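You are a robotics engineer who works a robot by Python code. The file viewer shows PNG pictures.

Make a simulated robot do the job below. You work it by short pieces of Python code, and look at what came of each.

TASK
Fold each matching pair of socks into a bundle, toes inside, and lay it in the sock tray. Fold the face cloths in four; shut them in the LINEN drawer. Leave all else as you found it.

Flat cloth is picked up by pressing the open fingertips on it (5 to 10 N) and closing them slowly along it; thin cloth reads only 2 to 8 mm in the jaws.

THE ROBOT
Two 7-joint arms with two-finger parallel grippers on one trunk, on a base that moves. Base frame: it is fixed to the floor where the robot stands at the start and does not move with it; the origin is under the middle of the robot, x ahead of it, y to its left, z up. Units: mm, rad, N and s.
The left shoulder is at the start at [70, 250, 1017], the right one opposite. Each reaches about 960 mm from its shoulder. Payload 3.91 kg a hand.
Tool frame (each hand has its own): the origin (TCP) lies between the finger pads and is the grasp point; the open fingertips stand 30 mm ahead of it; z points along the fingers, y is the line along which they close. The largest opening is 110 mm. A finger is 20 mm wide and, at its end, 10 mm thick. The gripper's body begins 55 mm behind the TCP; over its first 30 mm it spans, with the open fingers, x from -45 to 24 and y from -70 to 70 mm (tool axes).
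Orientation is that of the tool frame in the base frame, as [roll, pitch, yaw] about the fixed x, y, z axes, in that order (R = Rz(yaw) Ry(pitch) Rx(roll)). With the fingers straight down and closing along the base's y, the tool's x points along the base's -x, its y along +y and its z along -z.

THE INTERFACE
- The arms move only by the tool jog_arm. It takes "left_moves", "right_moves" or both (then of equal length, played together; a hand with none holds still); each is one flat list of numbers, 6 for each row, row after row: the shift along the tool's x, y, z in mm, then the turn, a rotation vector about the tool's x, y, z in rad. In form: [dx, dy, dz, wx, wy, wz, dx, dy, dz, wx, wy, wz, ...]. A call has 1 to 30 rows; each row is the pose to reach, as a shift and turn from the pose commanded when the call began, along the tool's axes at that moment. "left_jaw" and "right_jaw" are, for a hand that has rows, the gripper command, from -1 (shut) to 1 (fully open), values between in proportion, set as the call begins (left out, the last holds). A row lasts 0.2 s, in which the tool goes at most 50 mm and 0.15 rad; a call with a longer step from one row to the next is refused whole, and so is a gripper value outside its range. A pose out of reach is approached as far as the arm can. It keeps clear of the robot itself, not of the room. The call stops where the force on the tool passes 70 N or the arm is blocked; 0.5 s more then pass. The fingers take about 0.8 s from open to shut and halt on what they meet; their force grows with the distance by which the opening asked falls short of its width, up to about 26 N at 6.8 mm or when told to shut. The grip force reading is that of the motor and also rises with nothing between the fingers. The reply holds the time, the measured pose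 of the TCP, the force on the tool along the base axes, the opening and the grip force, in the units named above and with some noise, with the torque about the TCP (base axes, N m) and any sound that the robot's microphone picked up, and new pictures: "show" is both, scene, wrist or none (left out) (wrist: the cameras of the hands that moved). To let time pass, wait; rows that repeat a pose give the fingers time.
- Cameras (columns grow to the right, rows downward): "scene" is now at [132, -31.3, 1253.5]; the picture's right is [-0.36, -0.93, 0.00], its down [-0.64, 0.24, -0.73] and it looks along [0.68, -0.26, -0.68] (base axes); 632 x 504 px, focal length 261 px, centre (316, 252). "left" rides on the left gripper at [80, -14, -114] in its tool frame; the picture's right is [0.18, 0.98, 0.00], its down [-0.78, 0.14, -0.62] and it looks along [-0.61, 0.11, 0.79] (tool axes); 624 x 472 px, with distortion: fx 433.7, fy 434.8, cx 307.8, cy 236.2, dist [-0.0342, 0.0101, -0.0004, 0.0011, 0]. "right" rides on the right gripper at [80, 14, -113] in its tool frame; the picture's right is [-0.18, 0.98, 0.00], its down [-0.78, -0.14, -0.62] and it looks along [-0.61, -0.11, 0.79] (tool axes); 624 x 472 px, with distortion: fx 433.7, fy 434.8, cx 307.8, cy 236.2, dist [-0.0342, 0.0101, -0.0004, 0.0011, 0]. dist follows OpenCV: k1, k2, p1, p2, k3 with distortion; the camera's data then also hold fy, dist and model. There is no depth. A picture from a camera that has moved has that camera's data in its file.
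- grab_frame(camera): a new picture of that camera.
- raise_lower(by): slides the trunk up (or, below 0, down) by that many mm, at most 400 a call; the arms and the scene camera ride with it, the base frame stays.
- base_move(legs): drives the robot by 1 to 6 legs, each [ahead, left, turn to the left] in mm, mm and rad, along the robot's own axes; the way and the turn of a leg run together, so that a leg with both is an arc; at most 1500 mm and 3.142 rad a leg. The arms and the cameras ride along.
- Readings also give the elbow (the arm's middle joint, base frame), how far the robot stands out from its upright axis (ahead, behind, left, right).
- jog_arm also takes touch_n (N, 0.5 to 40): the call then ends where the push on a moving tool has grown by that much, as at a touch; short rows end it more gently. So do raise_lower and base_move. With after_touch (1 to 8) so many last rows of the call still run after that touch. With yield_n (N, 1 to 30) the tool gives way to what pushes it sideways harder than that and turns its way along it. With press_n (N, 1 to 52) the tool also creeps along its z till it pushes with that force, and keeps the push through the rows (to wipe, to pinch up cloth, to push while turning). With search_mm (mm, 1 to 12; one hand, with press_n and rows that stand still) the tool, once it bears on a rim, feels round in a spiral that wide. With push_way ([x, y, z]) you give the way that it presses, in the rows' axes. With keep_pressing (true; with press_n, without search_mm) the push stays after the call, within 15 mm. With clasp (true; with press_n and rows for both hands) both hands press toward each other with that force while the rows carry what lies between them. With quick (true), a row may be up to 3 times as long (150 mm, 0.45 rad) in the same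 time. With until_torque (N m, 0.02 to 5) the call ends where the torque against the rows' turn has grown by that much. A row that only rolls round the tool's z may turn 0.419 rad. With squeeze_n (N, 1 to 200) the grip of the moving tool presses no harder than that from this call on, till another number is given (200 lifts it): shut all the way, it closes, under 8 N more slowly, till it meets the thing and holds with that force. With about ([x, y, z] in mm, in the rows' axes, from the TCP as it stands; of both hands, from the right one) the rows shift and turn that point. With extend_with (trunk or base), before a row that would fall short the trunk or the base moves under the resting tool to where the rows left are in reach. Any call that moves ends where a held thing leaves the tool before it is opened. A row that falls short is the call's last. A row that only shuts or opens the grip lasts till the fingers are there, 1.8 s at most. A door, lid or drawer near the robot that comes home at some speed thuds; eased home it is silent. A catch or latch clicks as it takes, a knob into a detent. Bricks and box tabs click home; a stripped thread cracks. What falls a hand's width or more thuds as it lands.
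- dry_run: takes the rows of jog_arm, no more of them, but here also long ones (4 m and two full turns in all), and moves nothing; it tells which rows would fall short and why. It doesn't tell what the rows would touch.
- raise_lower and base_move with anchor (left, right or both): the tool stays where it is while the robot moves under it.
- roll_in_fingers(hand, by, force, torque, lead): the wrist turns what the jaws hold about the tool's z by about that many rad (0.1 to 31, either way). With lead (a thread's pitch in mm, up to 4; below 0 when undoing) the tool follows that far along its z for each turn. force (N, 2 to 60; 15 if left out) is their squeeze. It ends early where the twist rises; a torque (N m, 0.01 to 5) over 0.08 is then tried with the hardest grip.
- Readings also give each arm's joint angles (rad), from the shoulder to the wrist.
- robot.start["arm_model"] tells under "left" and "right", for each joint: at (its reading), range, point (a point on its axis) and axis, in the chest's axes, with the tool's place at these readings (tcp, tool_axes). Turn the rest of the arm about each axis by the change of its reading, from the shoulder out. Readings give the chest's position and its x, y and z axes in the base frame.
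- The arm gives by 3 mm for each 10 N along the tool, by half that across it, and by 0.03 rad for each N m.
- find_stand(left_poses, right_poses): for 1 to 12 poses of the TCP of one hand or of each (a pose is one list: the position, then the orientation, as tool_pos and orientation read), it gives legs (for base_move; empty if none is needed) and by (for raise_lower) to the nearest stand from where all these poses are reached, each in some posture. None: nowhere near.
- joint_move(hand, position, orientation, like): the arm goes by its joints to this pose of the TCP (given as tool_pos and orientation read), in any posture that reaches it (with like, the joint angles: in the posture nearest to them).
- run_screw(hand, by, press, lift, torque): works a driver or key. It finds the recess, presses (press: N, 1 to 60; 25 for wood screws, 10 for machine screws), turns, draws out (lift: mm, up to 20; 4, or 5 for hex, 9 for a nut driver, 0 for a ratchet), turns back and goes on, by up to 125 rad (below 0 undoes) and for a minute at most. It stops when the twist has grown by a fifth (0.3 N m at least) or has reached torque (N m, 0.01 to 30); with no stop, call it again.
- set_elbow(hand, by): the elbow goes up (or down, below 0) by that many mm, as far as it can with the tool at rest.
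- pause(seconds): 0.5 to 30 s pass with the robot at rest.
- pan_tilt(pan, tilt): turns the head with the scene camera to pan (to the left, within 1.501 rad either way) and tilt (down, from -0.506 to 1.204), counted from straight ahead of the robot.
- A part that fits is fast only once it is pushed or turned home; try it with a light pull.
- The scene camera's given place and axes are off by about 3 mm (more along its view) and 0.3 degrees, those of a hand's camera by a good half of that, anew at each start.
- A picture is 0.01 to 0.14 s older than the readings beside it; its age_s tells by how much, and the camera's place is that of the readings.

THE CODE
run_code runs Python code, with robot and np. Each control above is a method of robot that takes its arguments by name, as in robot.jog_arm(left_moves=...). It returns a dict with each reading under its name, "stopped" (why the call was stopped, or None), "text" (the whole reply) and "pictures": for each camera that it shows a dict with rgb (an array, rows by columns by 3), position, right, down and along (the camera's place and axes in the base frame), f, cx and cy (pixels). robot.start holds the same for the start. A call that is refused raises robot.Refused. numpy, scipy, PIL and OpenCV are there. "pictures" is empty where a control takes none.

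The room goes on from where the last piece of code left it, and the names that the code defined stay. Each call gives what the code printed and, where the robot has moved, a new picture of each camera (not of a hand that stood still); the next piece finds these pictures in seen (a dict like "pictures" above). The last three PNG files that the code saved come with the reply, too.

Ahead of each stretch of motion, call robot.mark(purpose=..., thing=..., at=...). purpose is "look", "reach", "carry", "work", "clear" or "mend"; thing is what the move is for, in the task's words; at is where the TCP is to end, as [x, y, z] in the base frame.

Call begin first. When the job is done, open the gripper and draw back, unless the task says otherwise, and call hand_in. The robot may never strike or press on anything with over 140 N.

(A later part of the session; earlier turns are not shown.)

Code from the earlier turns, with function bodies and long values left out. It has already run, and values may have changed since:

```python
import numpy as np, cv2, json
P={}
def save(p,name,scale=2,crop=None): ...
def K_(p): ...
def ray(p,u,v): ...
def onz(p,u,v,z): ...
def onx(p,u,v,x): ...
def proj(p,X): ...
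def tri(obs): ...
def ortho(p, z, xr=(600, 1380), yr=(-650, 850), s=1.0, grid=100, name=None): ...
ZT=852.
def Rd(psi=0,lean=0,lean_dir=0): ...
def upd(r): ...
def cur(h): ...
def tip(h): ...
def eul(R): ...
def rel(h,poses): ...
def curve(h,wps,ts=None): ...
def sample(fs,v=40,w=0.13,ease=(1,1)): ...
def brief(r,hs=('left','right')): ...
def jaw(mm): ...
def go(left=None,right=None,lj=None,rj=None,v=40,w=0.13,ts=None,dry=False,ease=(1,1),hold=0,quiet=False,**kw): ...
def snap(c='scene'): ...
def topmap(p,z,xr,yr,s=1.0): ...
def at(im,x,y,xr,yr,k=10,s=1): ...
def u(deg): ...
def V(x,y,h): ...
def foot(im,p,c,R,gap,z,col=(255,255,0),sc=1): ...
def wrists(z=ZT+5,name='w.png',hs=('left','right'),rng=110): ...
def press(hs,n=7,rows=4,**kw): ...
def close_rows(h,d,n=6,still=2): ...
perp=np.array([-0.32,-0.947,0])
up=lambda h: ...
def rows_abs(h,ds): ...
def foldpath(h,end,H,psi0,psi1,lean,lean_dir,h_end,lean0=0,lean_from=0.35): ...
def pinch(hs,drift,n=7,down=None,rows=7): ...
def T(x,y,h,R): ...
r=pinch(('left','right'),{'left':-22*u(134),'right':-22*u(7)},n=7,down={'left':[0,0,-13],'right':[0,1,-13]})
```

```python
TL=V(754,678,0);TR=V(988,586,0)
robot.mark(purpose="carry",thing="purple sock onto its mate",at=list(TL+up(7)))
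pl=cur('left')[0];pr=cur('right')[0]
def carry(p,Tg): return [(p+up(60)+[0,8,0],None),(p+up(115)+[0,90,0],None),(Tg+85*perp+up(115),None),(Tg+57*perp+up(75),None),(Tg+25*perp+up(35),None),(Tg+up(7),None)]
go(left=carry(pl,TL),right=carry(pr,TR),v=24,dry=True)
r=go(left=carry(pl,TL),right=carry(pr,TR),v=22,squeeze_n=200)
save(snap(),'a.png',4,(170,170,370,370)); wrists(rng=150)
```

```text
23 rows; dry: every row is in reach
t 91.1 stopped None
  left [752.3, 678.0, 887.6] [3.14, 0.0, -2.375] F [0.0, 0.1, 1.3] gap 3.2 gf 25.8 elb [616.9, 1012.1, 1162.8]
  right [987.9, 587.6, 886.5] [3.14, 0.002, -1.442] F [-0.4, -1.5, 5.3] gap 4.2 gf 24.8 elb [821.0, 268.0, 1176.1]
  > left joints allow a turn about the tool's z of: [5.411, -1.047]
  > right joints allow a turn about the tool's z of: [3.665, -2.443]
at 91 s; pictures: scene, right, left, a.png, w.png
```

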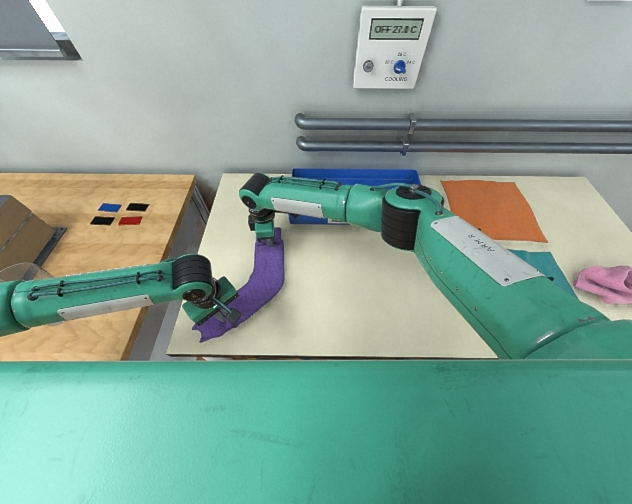

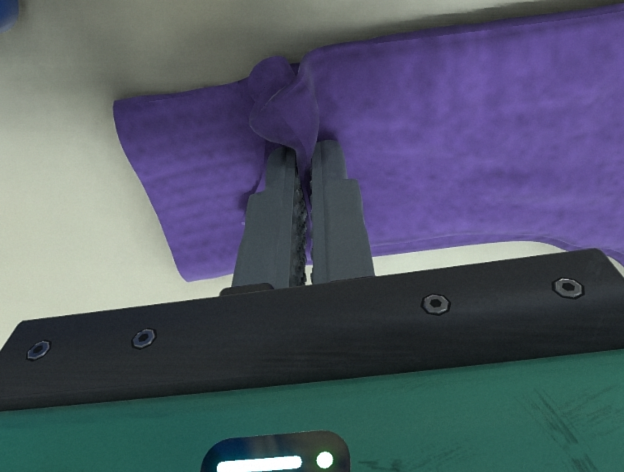

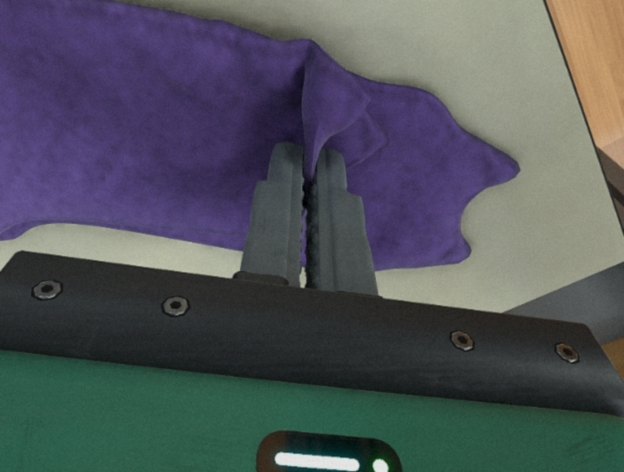

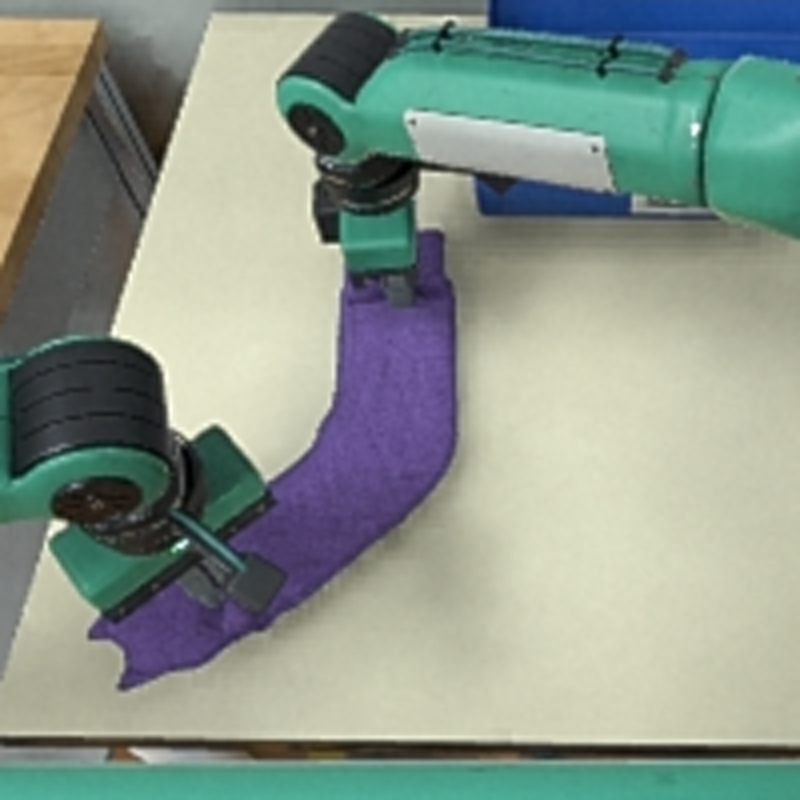

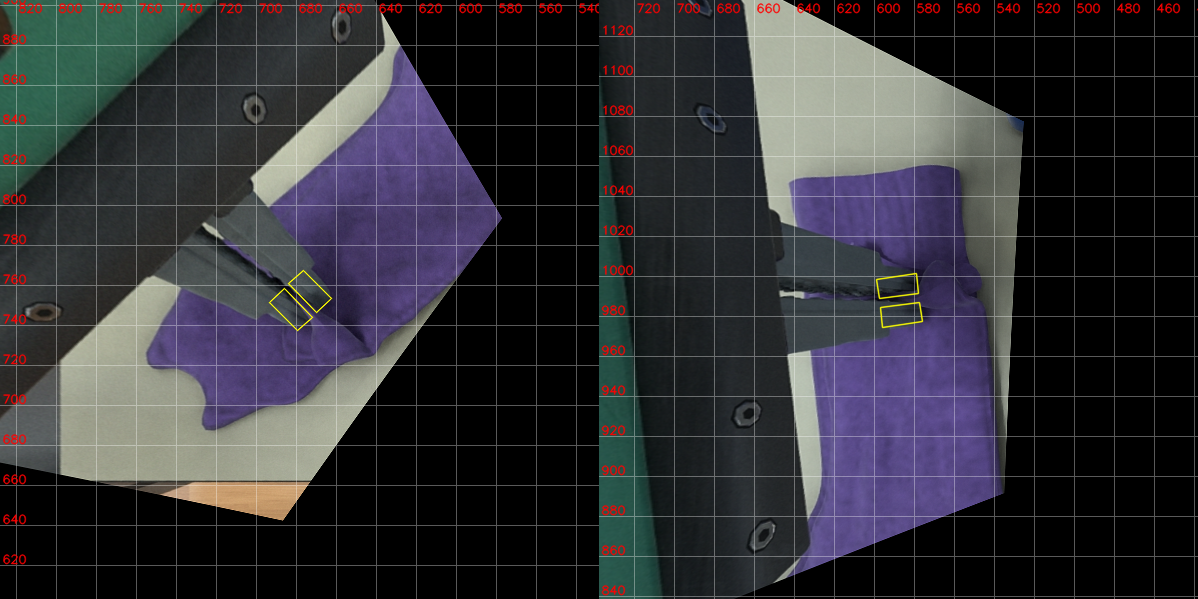

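```python
robot.mark(purpose="reach",thing="toes of both purple socks; smooth the cuff",at=list(V(741,699,12)))
a=u(7);b=np.array([-11,21,0.])
r=upd(robot.jog_arm(right_moves=rows_abs('right',[16*a+up(1.5),25*a+up(1.5),25*a+up(1.5)]),
                    left_moves=rows_abs('left',[0.6*b+up(6),b+up(7),b+up(7)]),right_jaw=jaw(56),left_jaw=jaw(56)))
brief(r); wrists()
```

```text
t 92.2 stopped None
  left [741.6, 699.1, 894.2] [3.14, -0.002, -2.375] F [0.1, 0.0, -0.2] gap 56.6 gf 0.2 elb [598.1, 1027.9, 1177.9]
  right [1012.7, 590.1, 886.3] [3.136, -0.002, -1.442] F [-0.8, 0.3, 1.9] gap 56.0 gf 0.2 elb [815.9, 288.1, 1176.8]
  > left joints allow a turn about the tool's z of: [5.236, -1.047]
  > right joints allow a turn about the tool's z of: [3.665, -2.269]
at 92 s; pictures: scene, right, left, w.png
```

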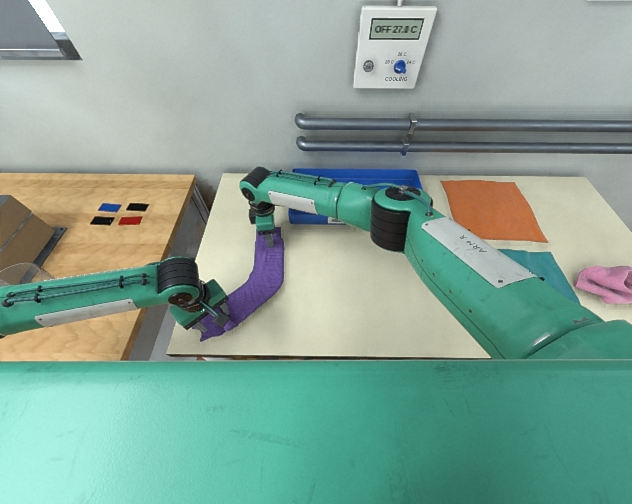

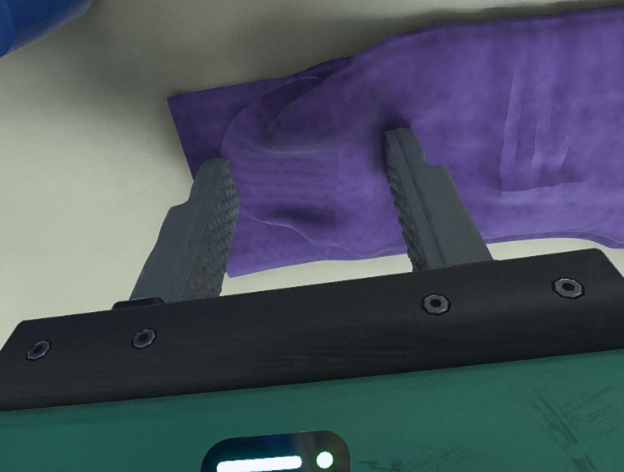

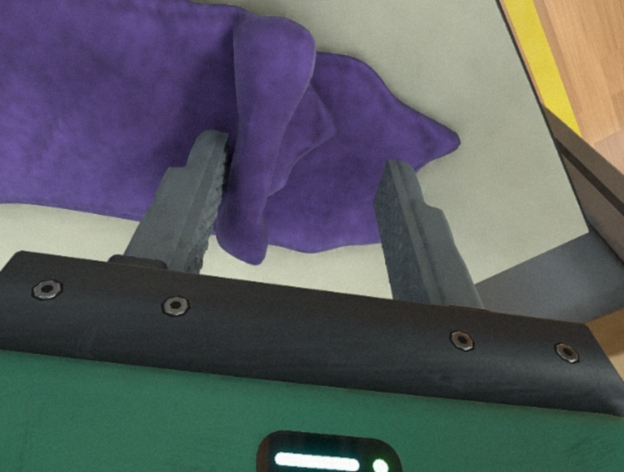

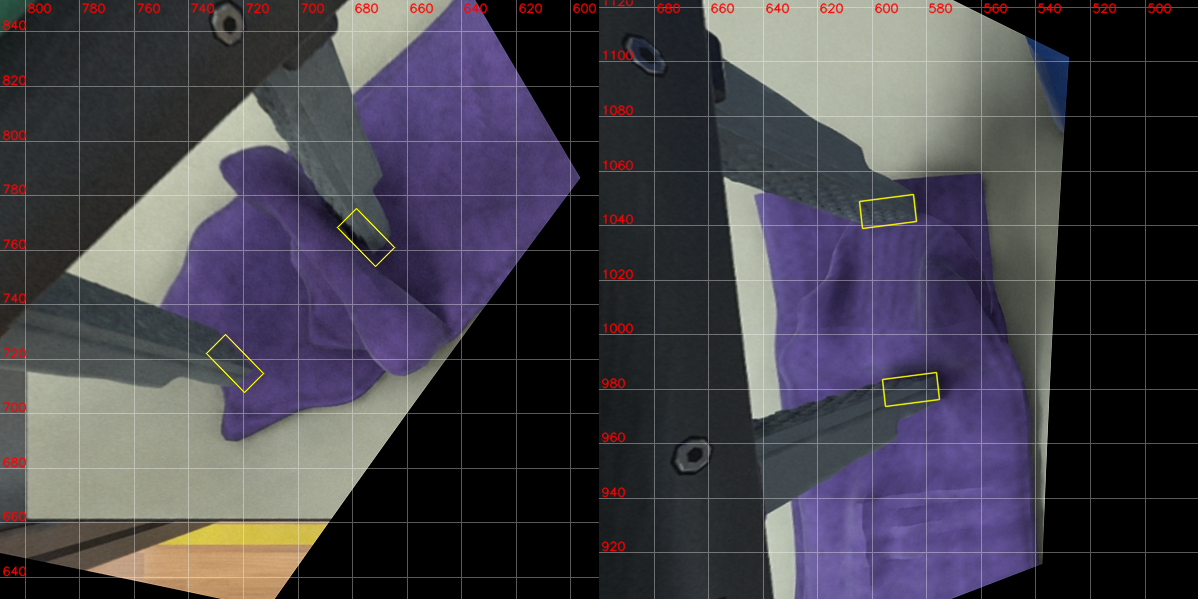

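```python
robot.mark(purpose="reach",thing="toes of both purple socks",at=list(V(758,681,2)))
r=pinch(('left',),{'left':-24*u(134)},n=7,down={'left':[0,-1,-7]},rows=6)
```

```text
t 93.6 stopped None
  left [742.1, 698.4, 884.6] [-3.136, -0.002, -2.373] F [-1.2, 1.7, 6.2] gap 56.3 gf 0.0 elb [597.1, 1025.9, 1174.1]
  > left_mean force: [-0.99, 2.06, 8.36]
  > right_mean force: [-0.27, 0.19, 1.48]
  > left joints allow a turn about the tool's z of: [5.236, -1.047]
t 95.5 stopped None
  left [758.7, 680.6, 884.8] [-3.138, -0.002, -2.373] F [1.4, -0.3, 6.5] gap 7.7 gf 13.6 elb [615.0, 1012.0, 1162.0]
  > left_mean force: [0.25, -0.29, 6.53]
  > right_mean force: [-0.45, 0.3, 1.6]
  > left joints allow a turn about the tool's z of: [5.411, -1.047]
at 96 s; pictures: scene, left
```

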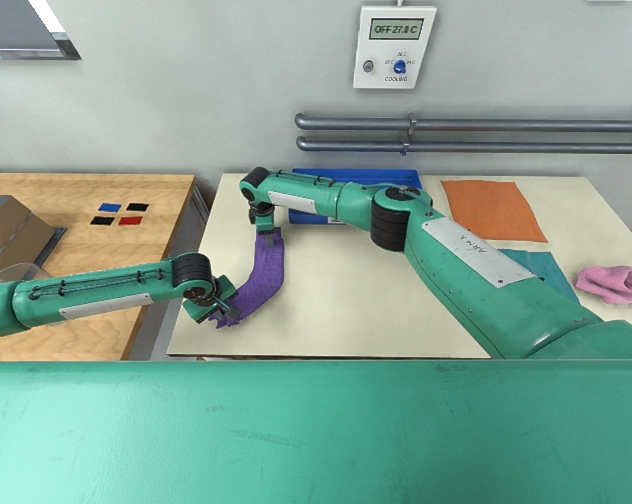

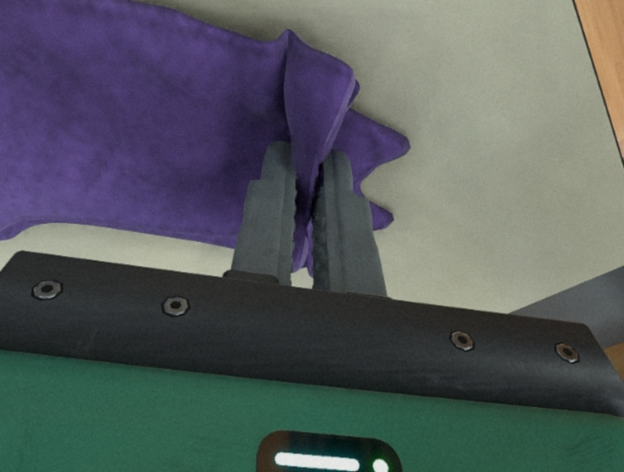

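```python
robot.mark(purpose="work",thing="purple socks: fold toes over onto the legs",at=[942,584,898])
fl=foldpath('left',(927,585),68,44,82,30,172,20)
r=go(left=fl,right=[(V(1010,584,40),Rd(97)),(V(975,470,95),Rd(70)),(V(900,350,110),Rd(20))],ts=[0.13,0.45,0.85],v=27,w=0.14,squeeze_n=200)
save(snap(),'a.png',4,(170,170,370,370)); save(snap('left'),'b.png',1)
robot.mark(purpose="reach",thing="cuffs of the purple socks",at=list(V(1024,590,3)))
p,R=cur('left')
r=go(left=[(p-22*R[:,2],R),(p-55*R[:,2]+[8,0,0],Rd(86,20,172)),(V(1012,588,50),Rd(93,5,172)),(V(1024,589,20),Rd(96))],lj=44,v=22)
wrists(hs=('left',),rng=130)
```

```text
t 99.8 stopped None
  left [941.7, 583.4, 895.1] [2.611, 0.003, -1.709] F [-0.3, 0.1, 0.5] gap 7.0 gf 12.2 elb [772.1, 825.1, 1127.0]
  right [899.1, 349.7, 991.0] [3.14, 0.002, -2.796] F [0.1, 0.1, 0.0] gap 56.0 gf 0.0 elb [793.0, -6.1, 1208.9]
  > left joints allow a turn about the tool's z of: [5.236, -0.698]
  > right joints allow a turn about the tool's z of: [2.094, -4.014]
t 101.9 stopped None
  left [1023.9, 588.2, 902.3] [-3.138, -0.002, -1.47] F [0.0, 0.1, 0.0] gap 44.2 gf 0.1 elb [768.9, 857.1, 1149.9]
  > left joints allow a turn about the tool's z of: [5.585, -0.524]
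at 102 s; pictures: scene, right, left, a.png, b.png, w.png
```

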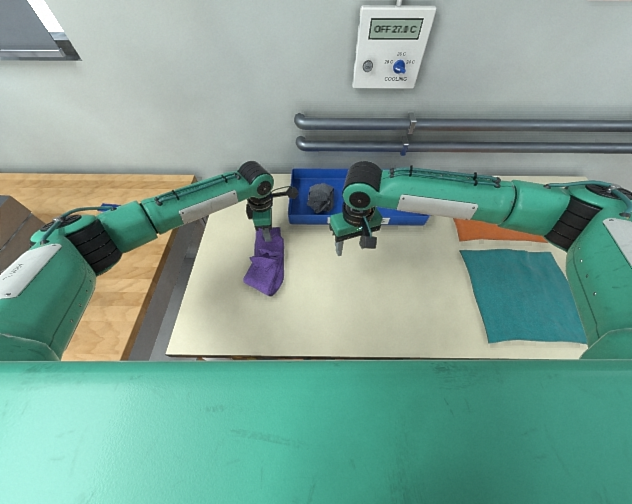

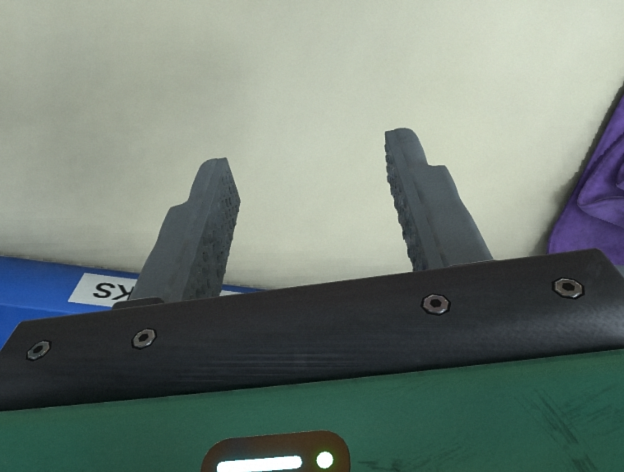

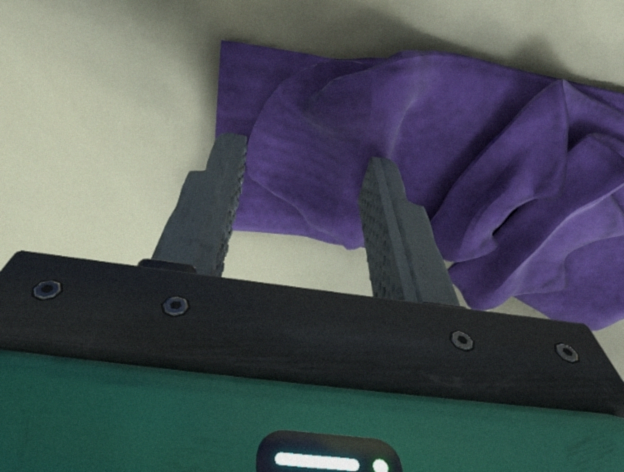

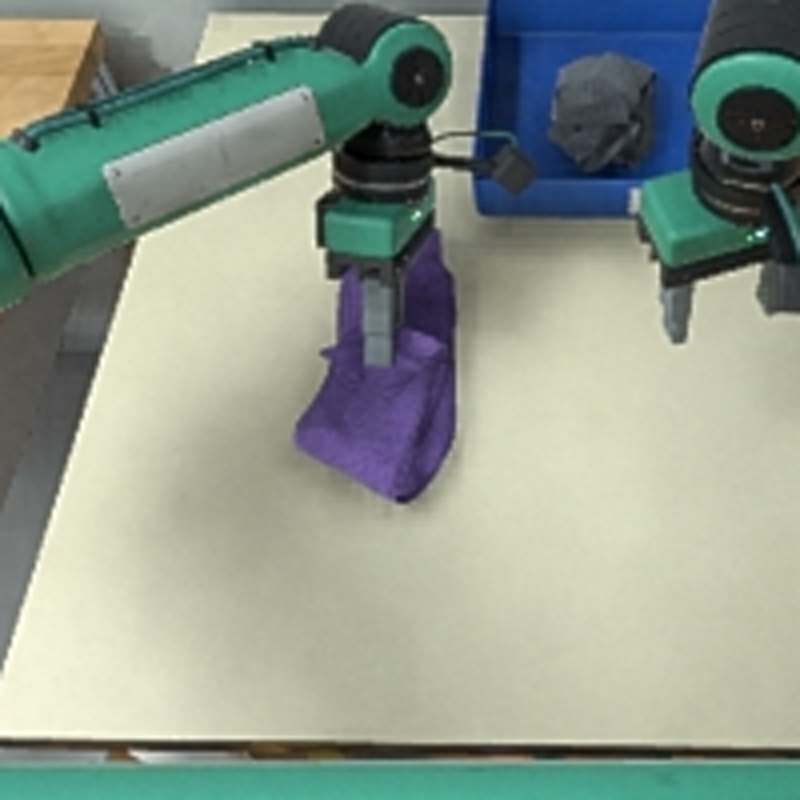

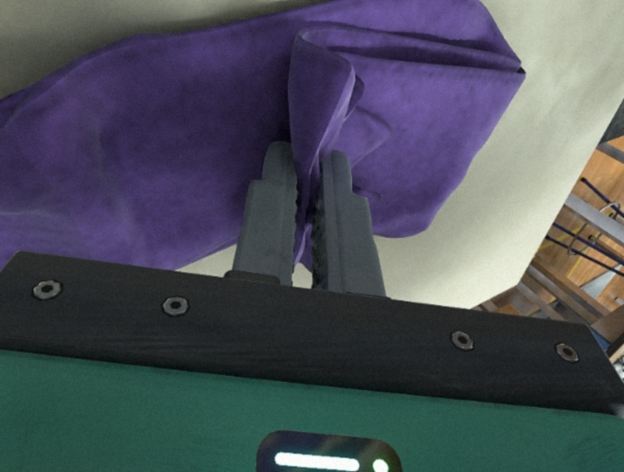

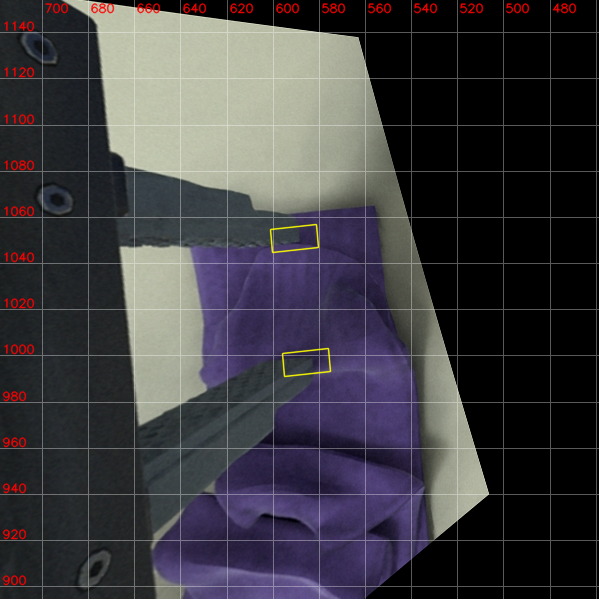

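```python
r=pinch(('left',),{'left':-17*u(6)},n=8,down={'left':[3,2,-11]},rows=6)
```

```text
t 103.3 stopped None
  left [1025.9, 590.0, 888.0] [3.138, -0.002, -1.47] F [-1.2, -0.1, 8.8] gap 44.2 gf 0.8 elb [768.0, 852.0, 1143.1]
  > left_mean force: [-1.4, -0.3, 10.16]
  > right_mean force: [-0.04, -0.05, 0.13]
  > left joints allow a turn about the tool's z of: [5.585, -0.524]
t 105.3 stopped None
  left [1011.0, 588.8, 887.9] [-3.138, 0.0, -1.468] F [1.0, 0.2, 8.6] gap 3.8 gf 25.9 elb [762.1, 860.9, 1140.7]
  > left_mean force: [1.67, 0.07, 8.35]
  > right_mean force: [-0.12, -0.08, 0.08]
  > left joints allow a turn about the tool's z of: [5.585, -0.524]
at 105 s; pictures: scene, left
```

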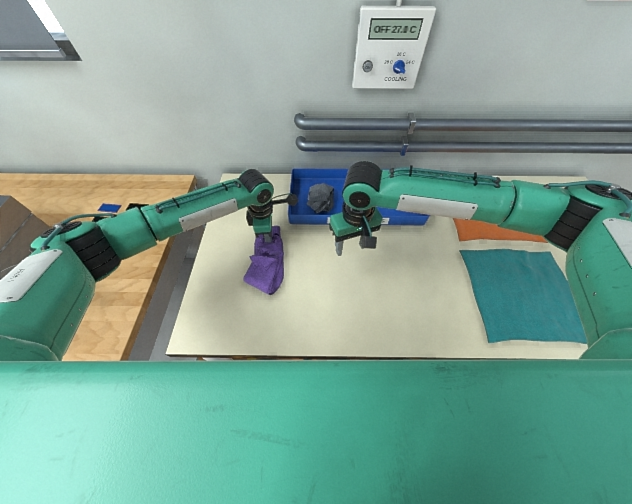

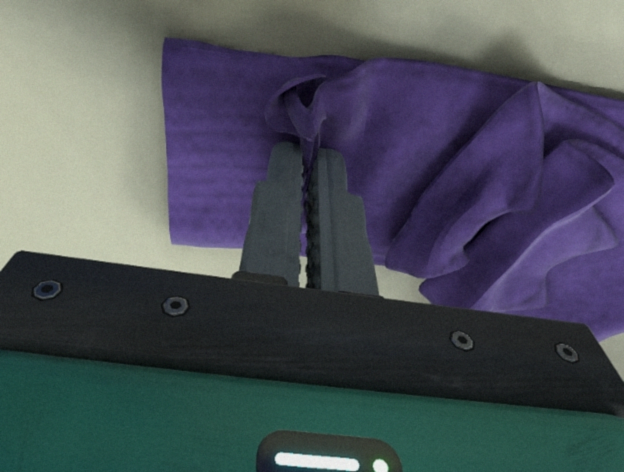

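```python
robot.mark(purpose="mend",thing="cuffs of the purple socks (lower one was missed)",at=list(V(1011,589,3)))
Rk=Rd(96,2.5,186)
r=go(left=[T(1020,590,13,Rd(96,1.5,186)),T(1027,591,12,Rk)],lj=44,v=12,ease=(0,1),squeeze_n=200)
wrists(hs=('left',),rng=130)
r=pinch(('left',),{'left':-17*u(6)},n=8,down={'left':[0,0,-5]},rows=6)
```

```text
t 106.3 stopped None
  left [1026.5, 591.0, 891.0] [3.1, -0.002, -1.468] F [-0.1, 0.2, -0.1] gap 43.8 gf 0.8 elb [770.0, 849.0, 1143.0]
  > left joints allow a turn about the tool's z of: [5.411, -0.524]
t 107.8 stopped None
  left [1027.2, 590.7, 887.1] [3.096, -0.005, -1.469] F [-1.8, 1.7, 8.8] gap 44.2 gf 0.9 elb [769.9, 846.9, 1140.9]
  > left_mean force: [-1.68, 1.71, 9.86]
  > right_mean force: [-0.16, -0.15, 0.04]
  > left joints allow a turn about the tool's z of: [5.411, -0.524]
t 109.5 stopped None
  left [1011.7, 588.7, 887.9] [3.096, -0.005, -1.464] F [0.4, 0.5, 8.7] gap 5.8 gf 20.2 elb [763.1, 855.9, 1138.1]
  > left_mean force: [1.52, 0.66, 8.71]
  > right_mean force: [-0.18, -0.18, 0.07]
  > left joints allow a turn about the tool's z of: [5.585, -0.524]
at 110 s; pictures: scene, w.png
```

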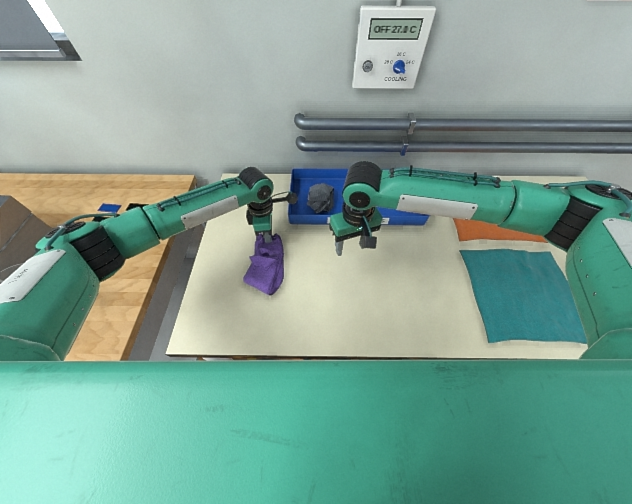

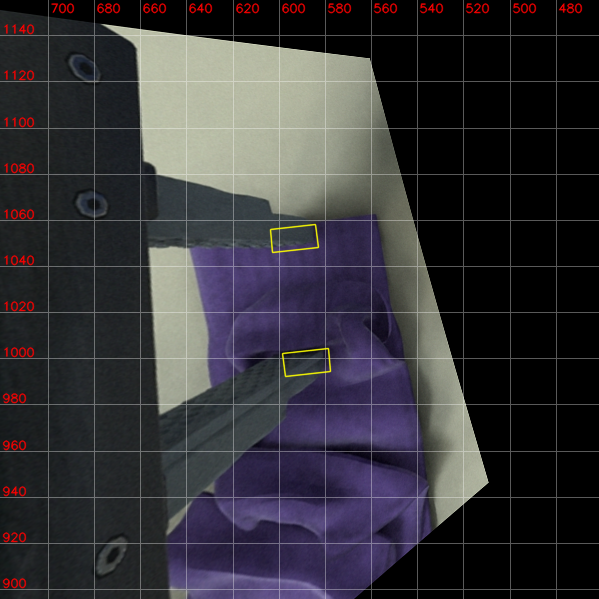

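```python
save(snap('left'),'a.png',1.5)
```

```text
at 110 s; pictures: a.png
```

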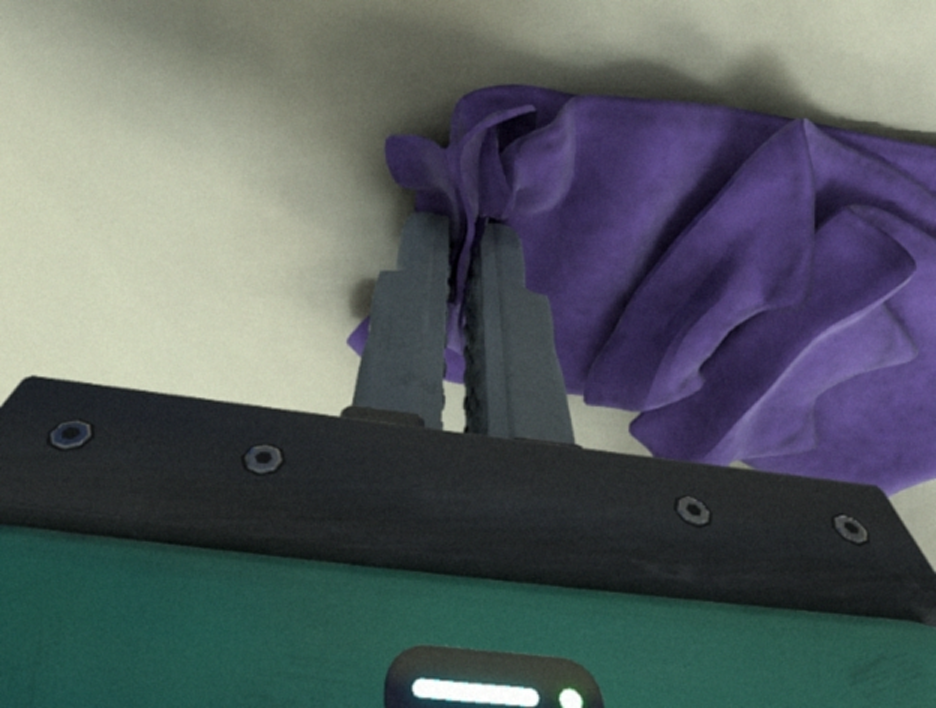

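```python
robot.mark(purpose="work",thing="purple socks: fold cuffs over the toes",at=[835,590,908])
fl=foldpath('left',(852,590),60,96,90,35,0,32)
r=go(left=fl,v=22,squeeze_n=200)
save(snap(),'a.png',4,(170,170,370,370)); wrists(z=ZT+20,hs=('left',),rng=130)
```

```text
t 112.9 stopped None
  left [833.1, 590.9, 904.7] [-2.529, 0.002, -1.569] F [0.3, 0.0, 0.6] gap 5.4 gf 19.4 elb [613.0, 945.0, 1061.9]
  > left joints allow a turn about the tool's z of: [6.283, -1.396]
at 113 s; pictures: scene, left, a.png, w.png
```

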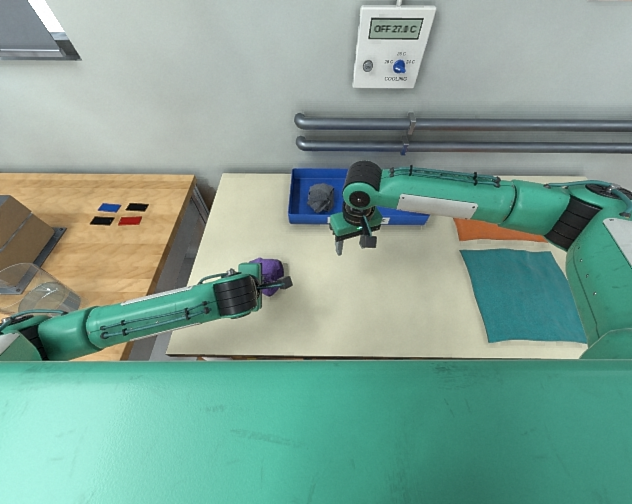

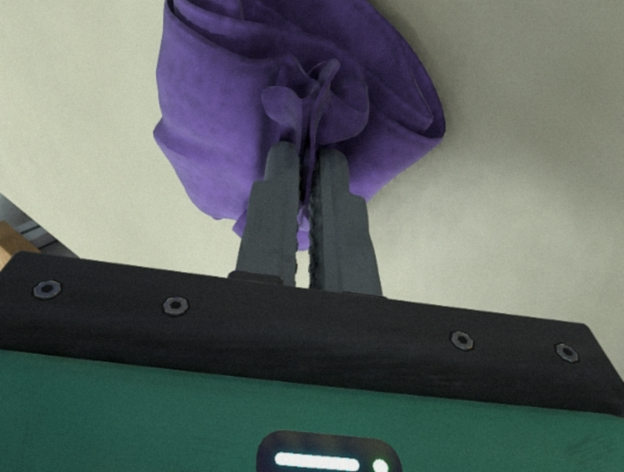

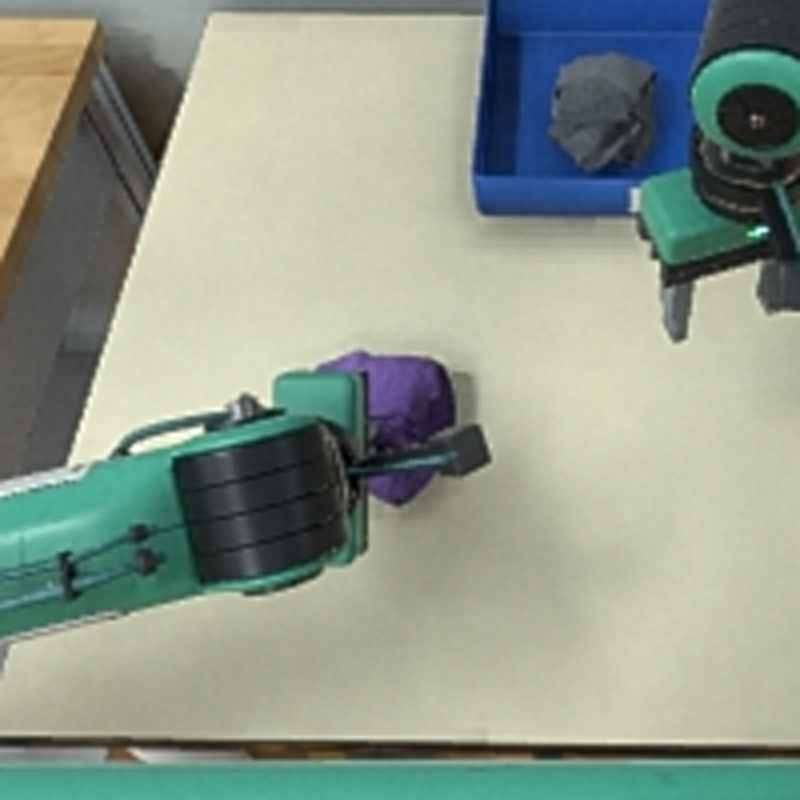

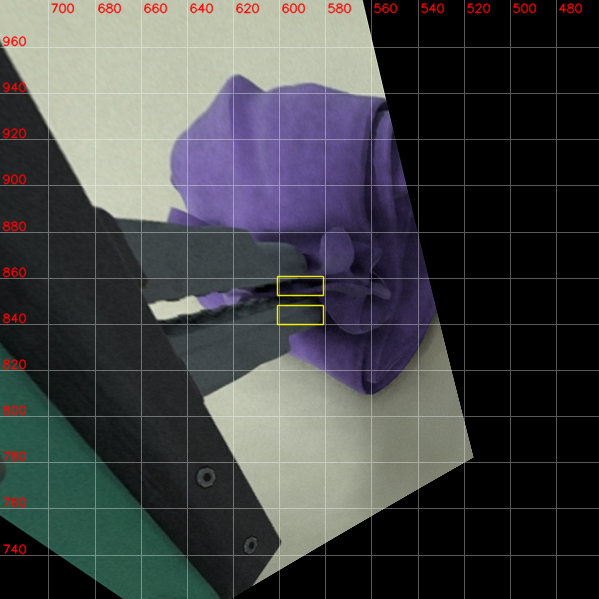

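```python
robot.mark(purpose="clear",thing="purple sock bundle",at=list(V(770,790,150)))
p,R=cur('left'); pr,Rr=cur('right')
r=go(left=[(p-20*R[:,2],R),(p-50*R[:,2]+[0,0,6],Rd(84,28,0)),(V(785,670,125),Rd(50,12,0)),(V(770,790,150),Rd(0))],
     right=[(pr+[0,5,0],Rr),(pr+[-3,25,0],Rd(17)),(V(875,450,105),Rd(8)),(V(852,583,90),Rd(0))],ts=[0.1,0.25,0.6,1],lj=40,rj=110,v=32,w=0.14)
save(snap(),'a.png',4,(170,170,370,370)); wrists(z=ZT+12,hs=('right',),rng=130)
```

```text
t 117.4 stopped None
  left [771.0, 790.2, 1032.1] [3.14, -0.004, -3.141] F [0.1, -0.2, -0.3] gap 40.6 gf 0.0 elb [528.0, 1069.0, 1248.9]
  right [852.8, 582.5, 971.1] [-3.137, 0.0, -3.141] F [-0.1, -0.4, 0.1] gap 110.1 gf 0.0 elb [826.0, 211.0, 1167.1]
  > left joints allow a turn about the tool's z of: [3.84, -2.094]
  > right joints allow a turn about the tool's z of: [1.745, -4.538]
at 117 s; pictures: scene, right, left, a.png, w.png
```

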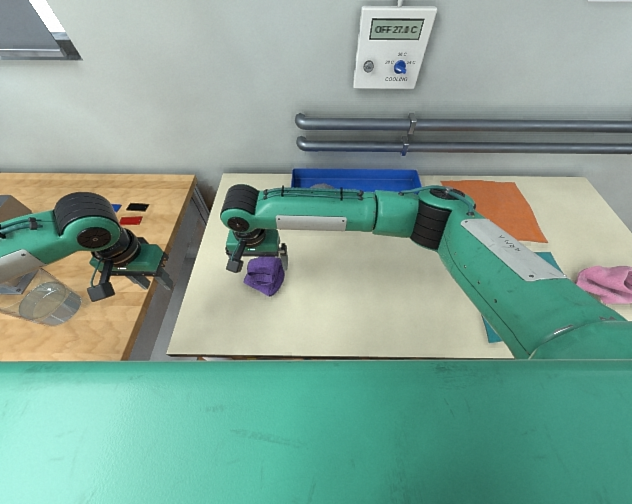

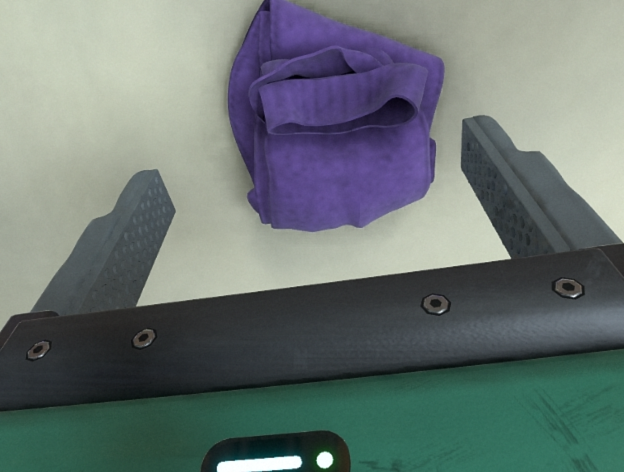

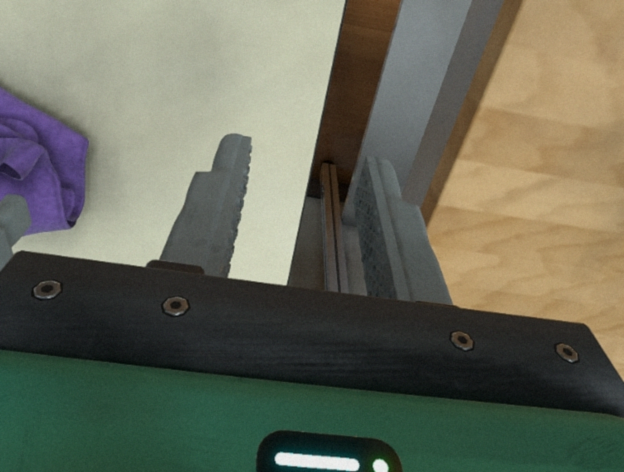

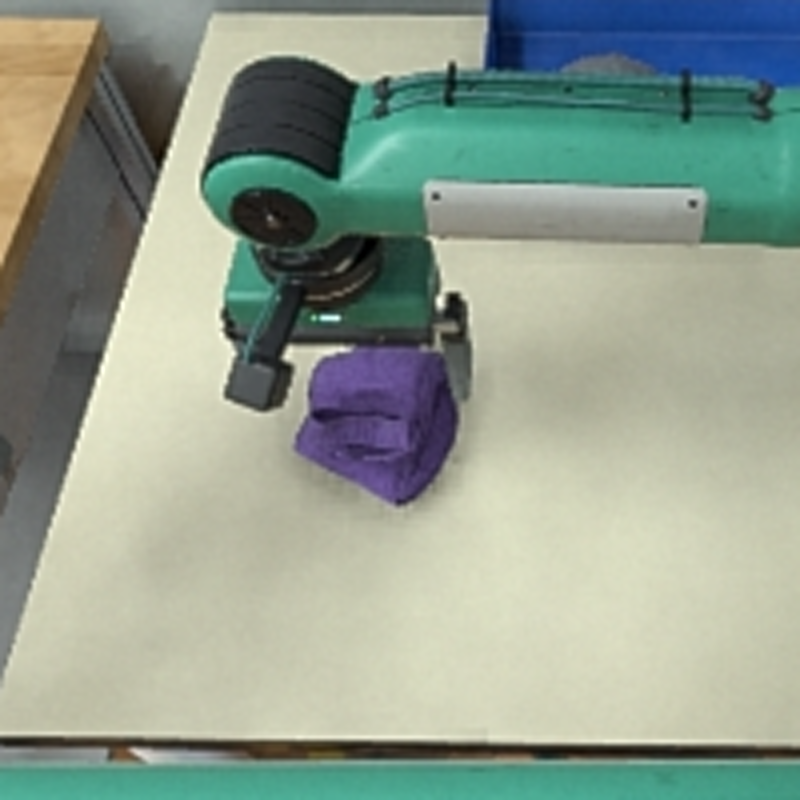

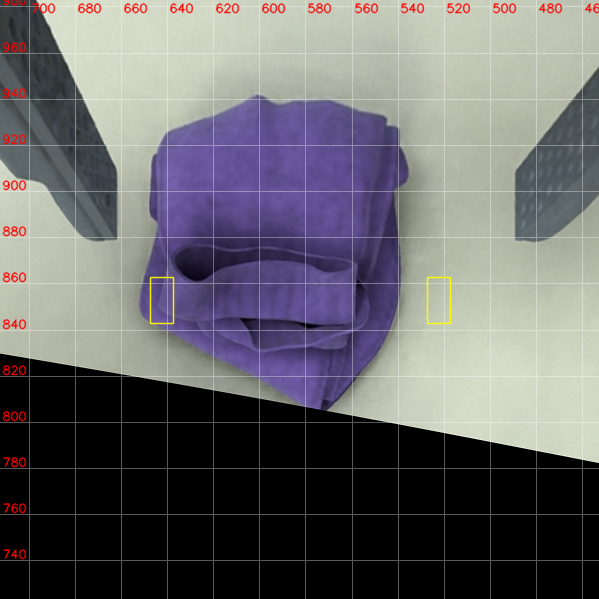

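```python
robot.mark(purpose="reach",thing="purple sock bundle",at=list(V(881,591,1)))
r=go(right=[(V(874,590,58),Rd(0)),(V(881,591,32),Rd(0)),(V(881,591,3),Rd(0))],v=18)
save(snap('right'),'a.png',1)
r=upd(robot.jog_arm(right_moves=[0.]*6*8,right_jaw=-1,press_n=3,squeeze_n=9)); brief(r,('right',))
```

```text
t 119.4 stopped None
  right [880.2, 591.4, 885.6] [3.14, -0.002, -3.14] F [-0.1, 0.0, 0.2] gap 110.1 gf 0.0 elb [809.0, 229.0, 1133.9]
  > right joints allow a turn about the tool's z of: [1.92, -4.363]
t 126.7 stopped None
  right [880.5, 591.0, 884.4] [-3.141, 0.0, 3.138] F [-0.1, -0.2, 3.5] gap 28.2 gf 5.6 elb [807.9, 229.0, 1131.9]
  > left_mean force: [0.21, -0.14, -0.06]
  > right_mean force: [-0.15, -0.47, 3.25]
  > right joints allow a turn about the tool's z of: [1.92, -4.363]
at 127 s; pictures: scene, right, a.png
```

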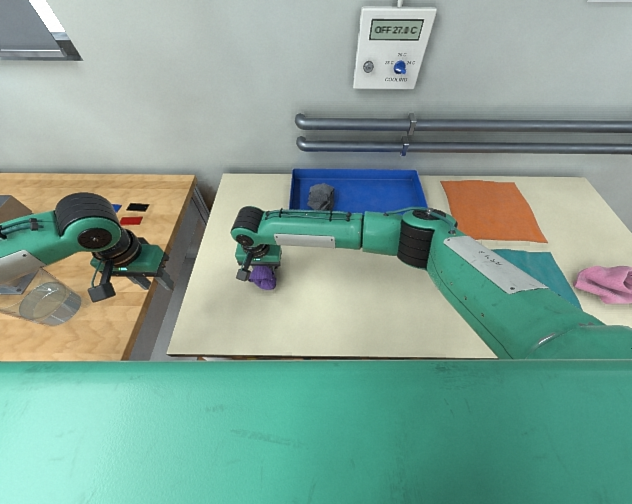

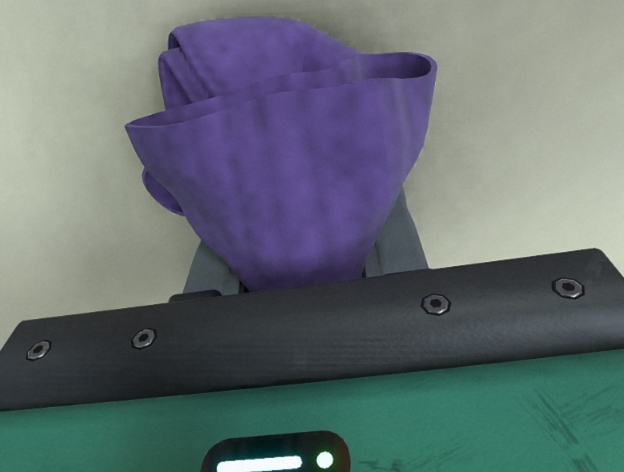

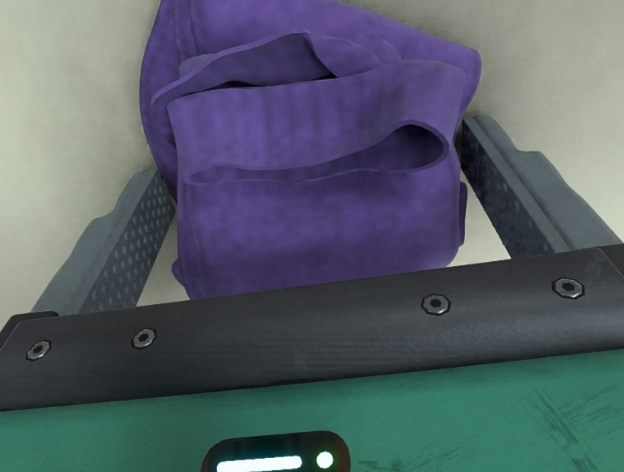

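```python
robot.mark(purpose="carry",thing="purple sock bundle to the sock tray",at=[1176,230,895])
wp=[T(883,585,60,Rd(0)),T(925,500,125,Rd(0,4,0)),T(1080,280,135,Rd(0,17,0)),T(1160,232,100,Rd(0,22,0)),T(1179,230,50,Rd(0,22,0)),T(1187,230,16,Rd(0,22,0))]
r=go(right=wp,v=30)
save(snap(),'a.png',4,(260,130,460,330))
```

```text
t 132.0 stopped None
  right [1177.2, 230.0, 893.7] [3.137, 0.386, -3.142] F [-0.4, 0.1, 0.9] gap 23.0 gf 7.2 elb [800.8, 36.9, 1175.1]
  > right joints allow a turn about the tool's z of: [2.443, -3.84]
at 132 s; pictures: scene, right, a.png
```

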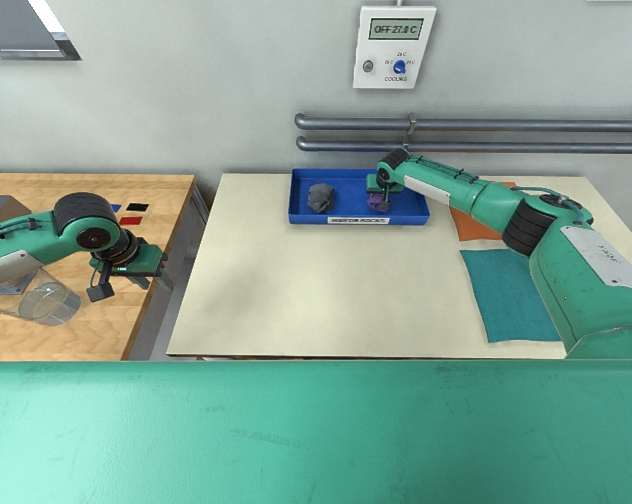

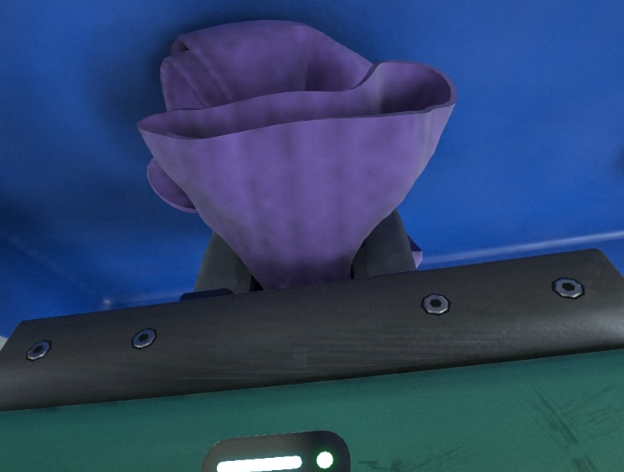

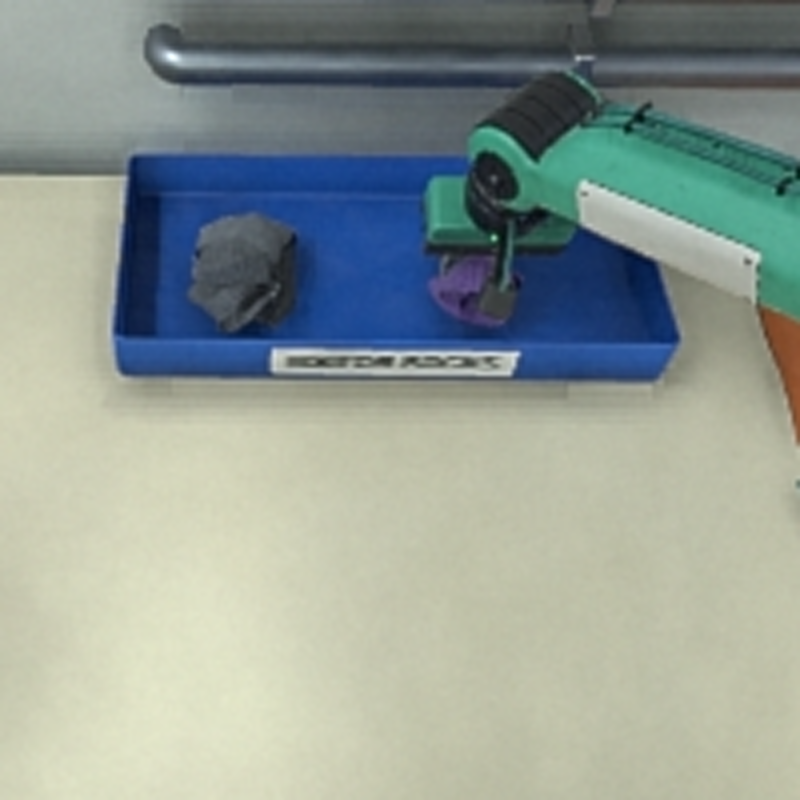

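```python
robot.mark(purpose="clear",thing="purple sock bundle",at=[1100,230,1005])
r=upd(robot.jog_arm(right_moves=[0.]*6*3,right_jaw=jaw(100),squeeze_n=200)); brief(r,('right',))
r=go(right=[T(1165,230,75,Rd(0,22,0)),T(1110,230,125,Rd(0,18,0))],v=30)
save(snap(),'a.png',4,(260,130,460,330)); save(snap('right'),'b.png',3,(170,0,450,260))
```

```text
t 133.5 stopped None
  right [1176.7, 230.4, 893.3] [3.14, 0.382, -3.14] F [-0.1, 0.1, 0.0] gap 100.5 gf 0.0 elb [801.9, 37.8, 1173.9]
  > left_mean force: [0.08, 0.03, -0.01]
  > right_mean force: [-0.14, -0.06, 0.18]
  > right joints allow a turn about the tool's z of: [2.443, -3.84]
t 135.6 stopped None
  right [1100.6, 229.8, 1004.9] [3.14, 0.316, -3.14] F [-0.1, -0.2, -0.3] gap 100.5 gf 0.0 elb [780.0, -35.2, 1223.9]
  > right joints allow a turn about the tool's z of: [3.142, -4.014]
at 136 s; pictures: scene, right, a.png, b.png
```

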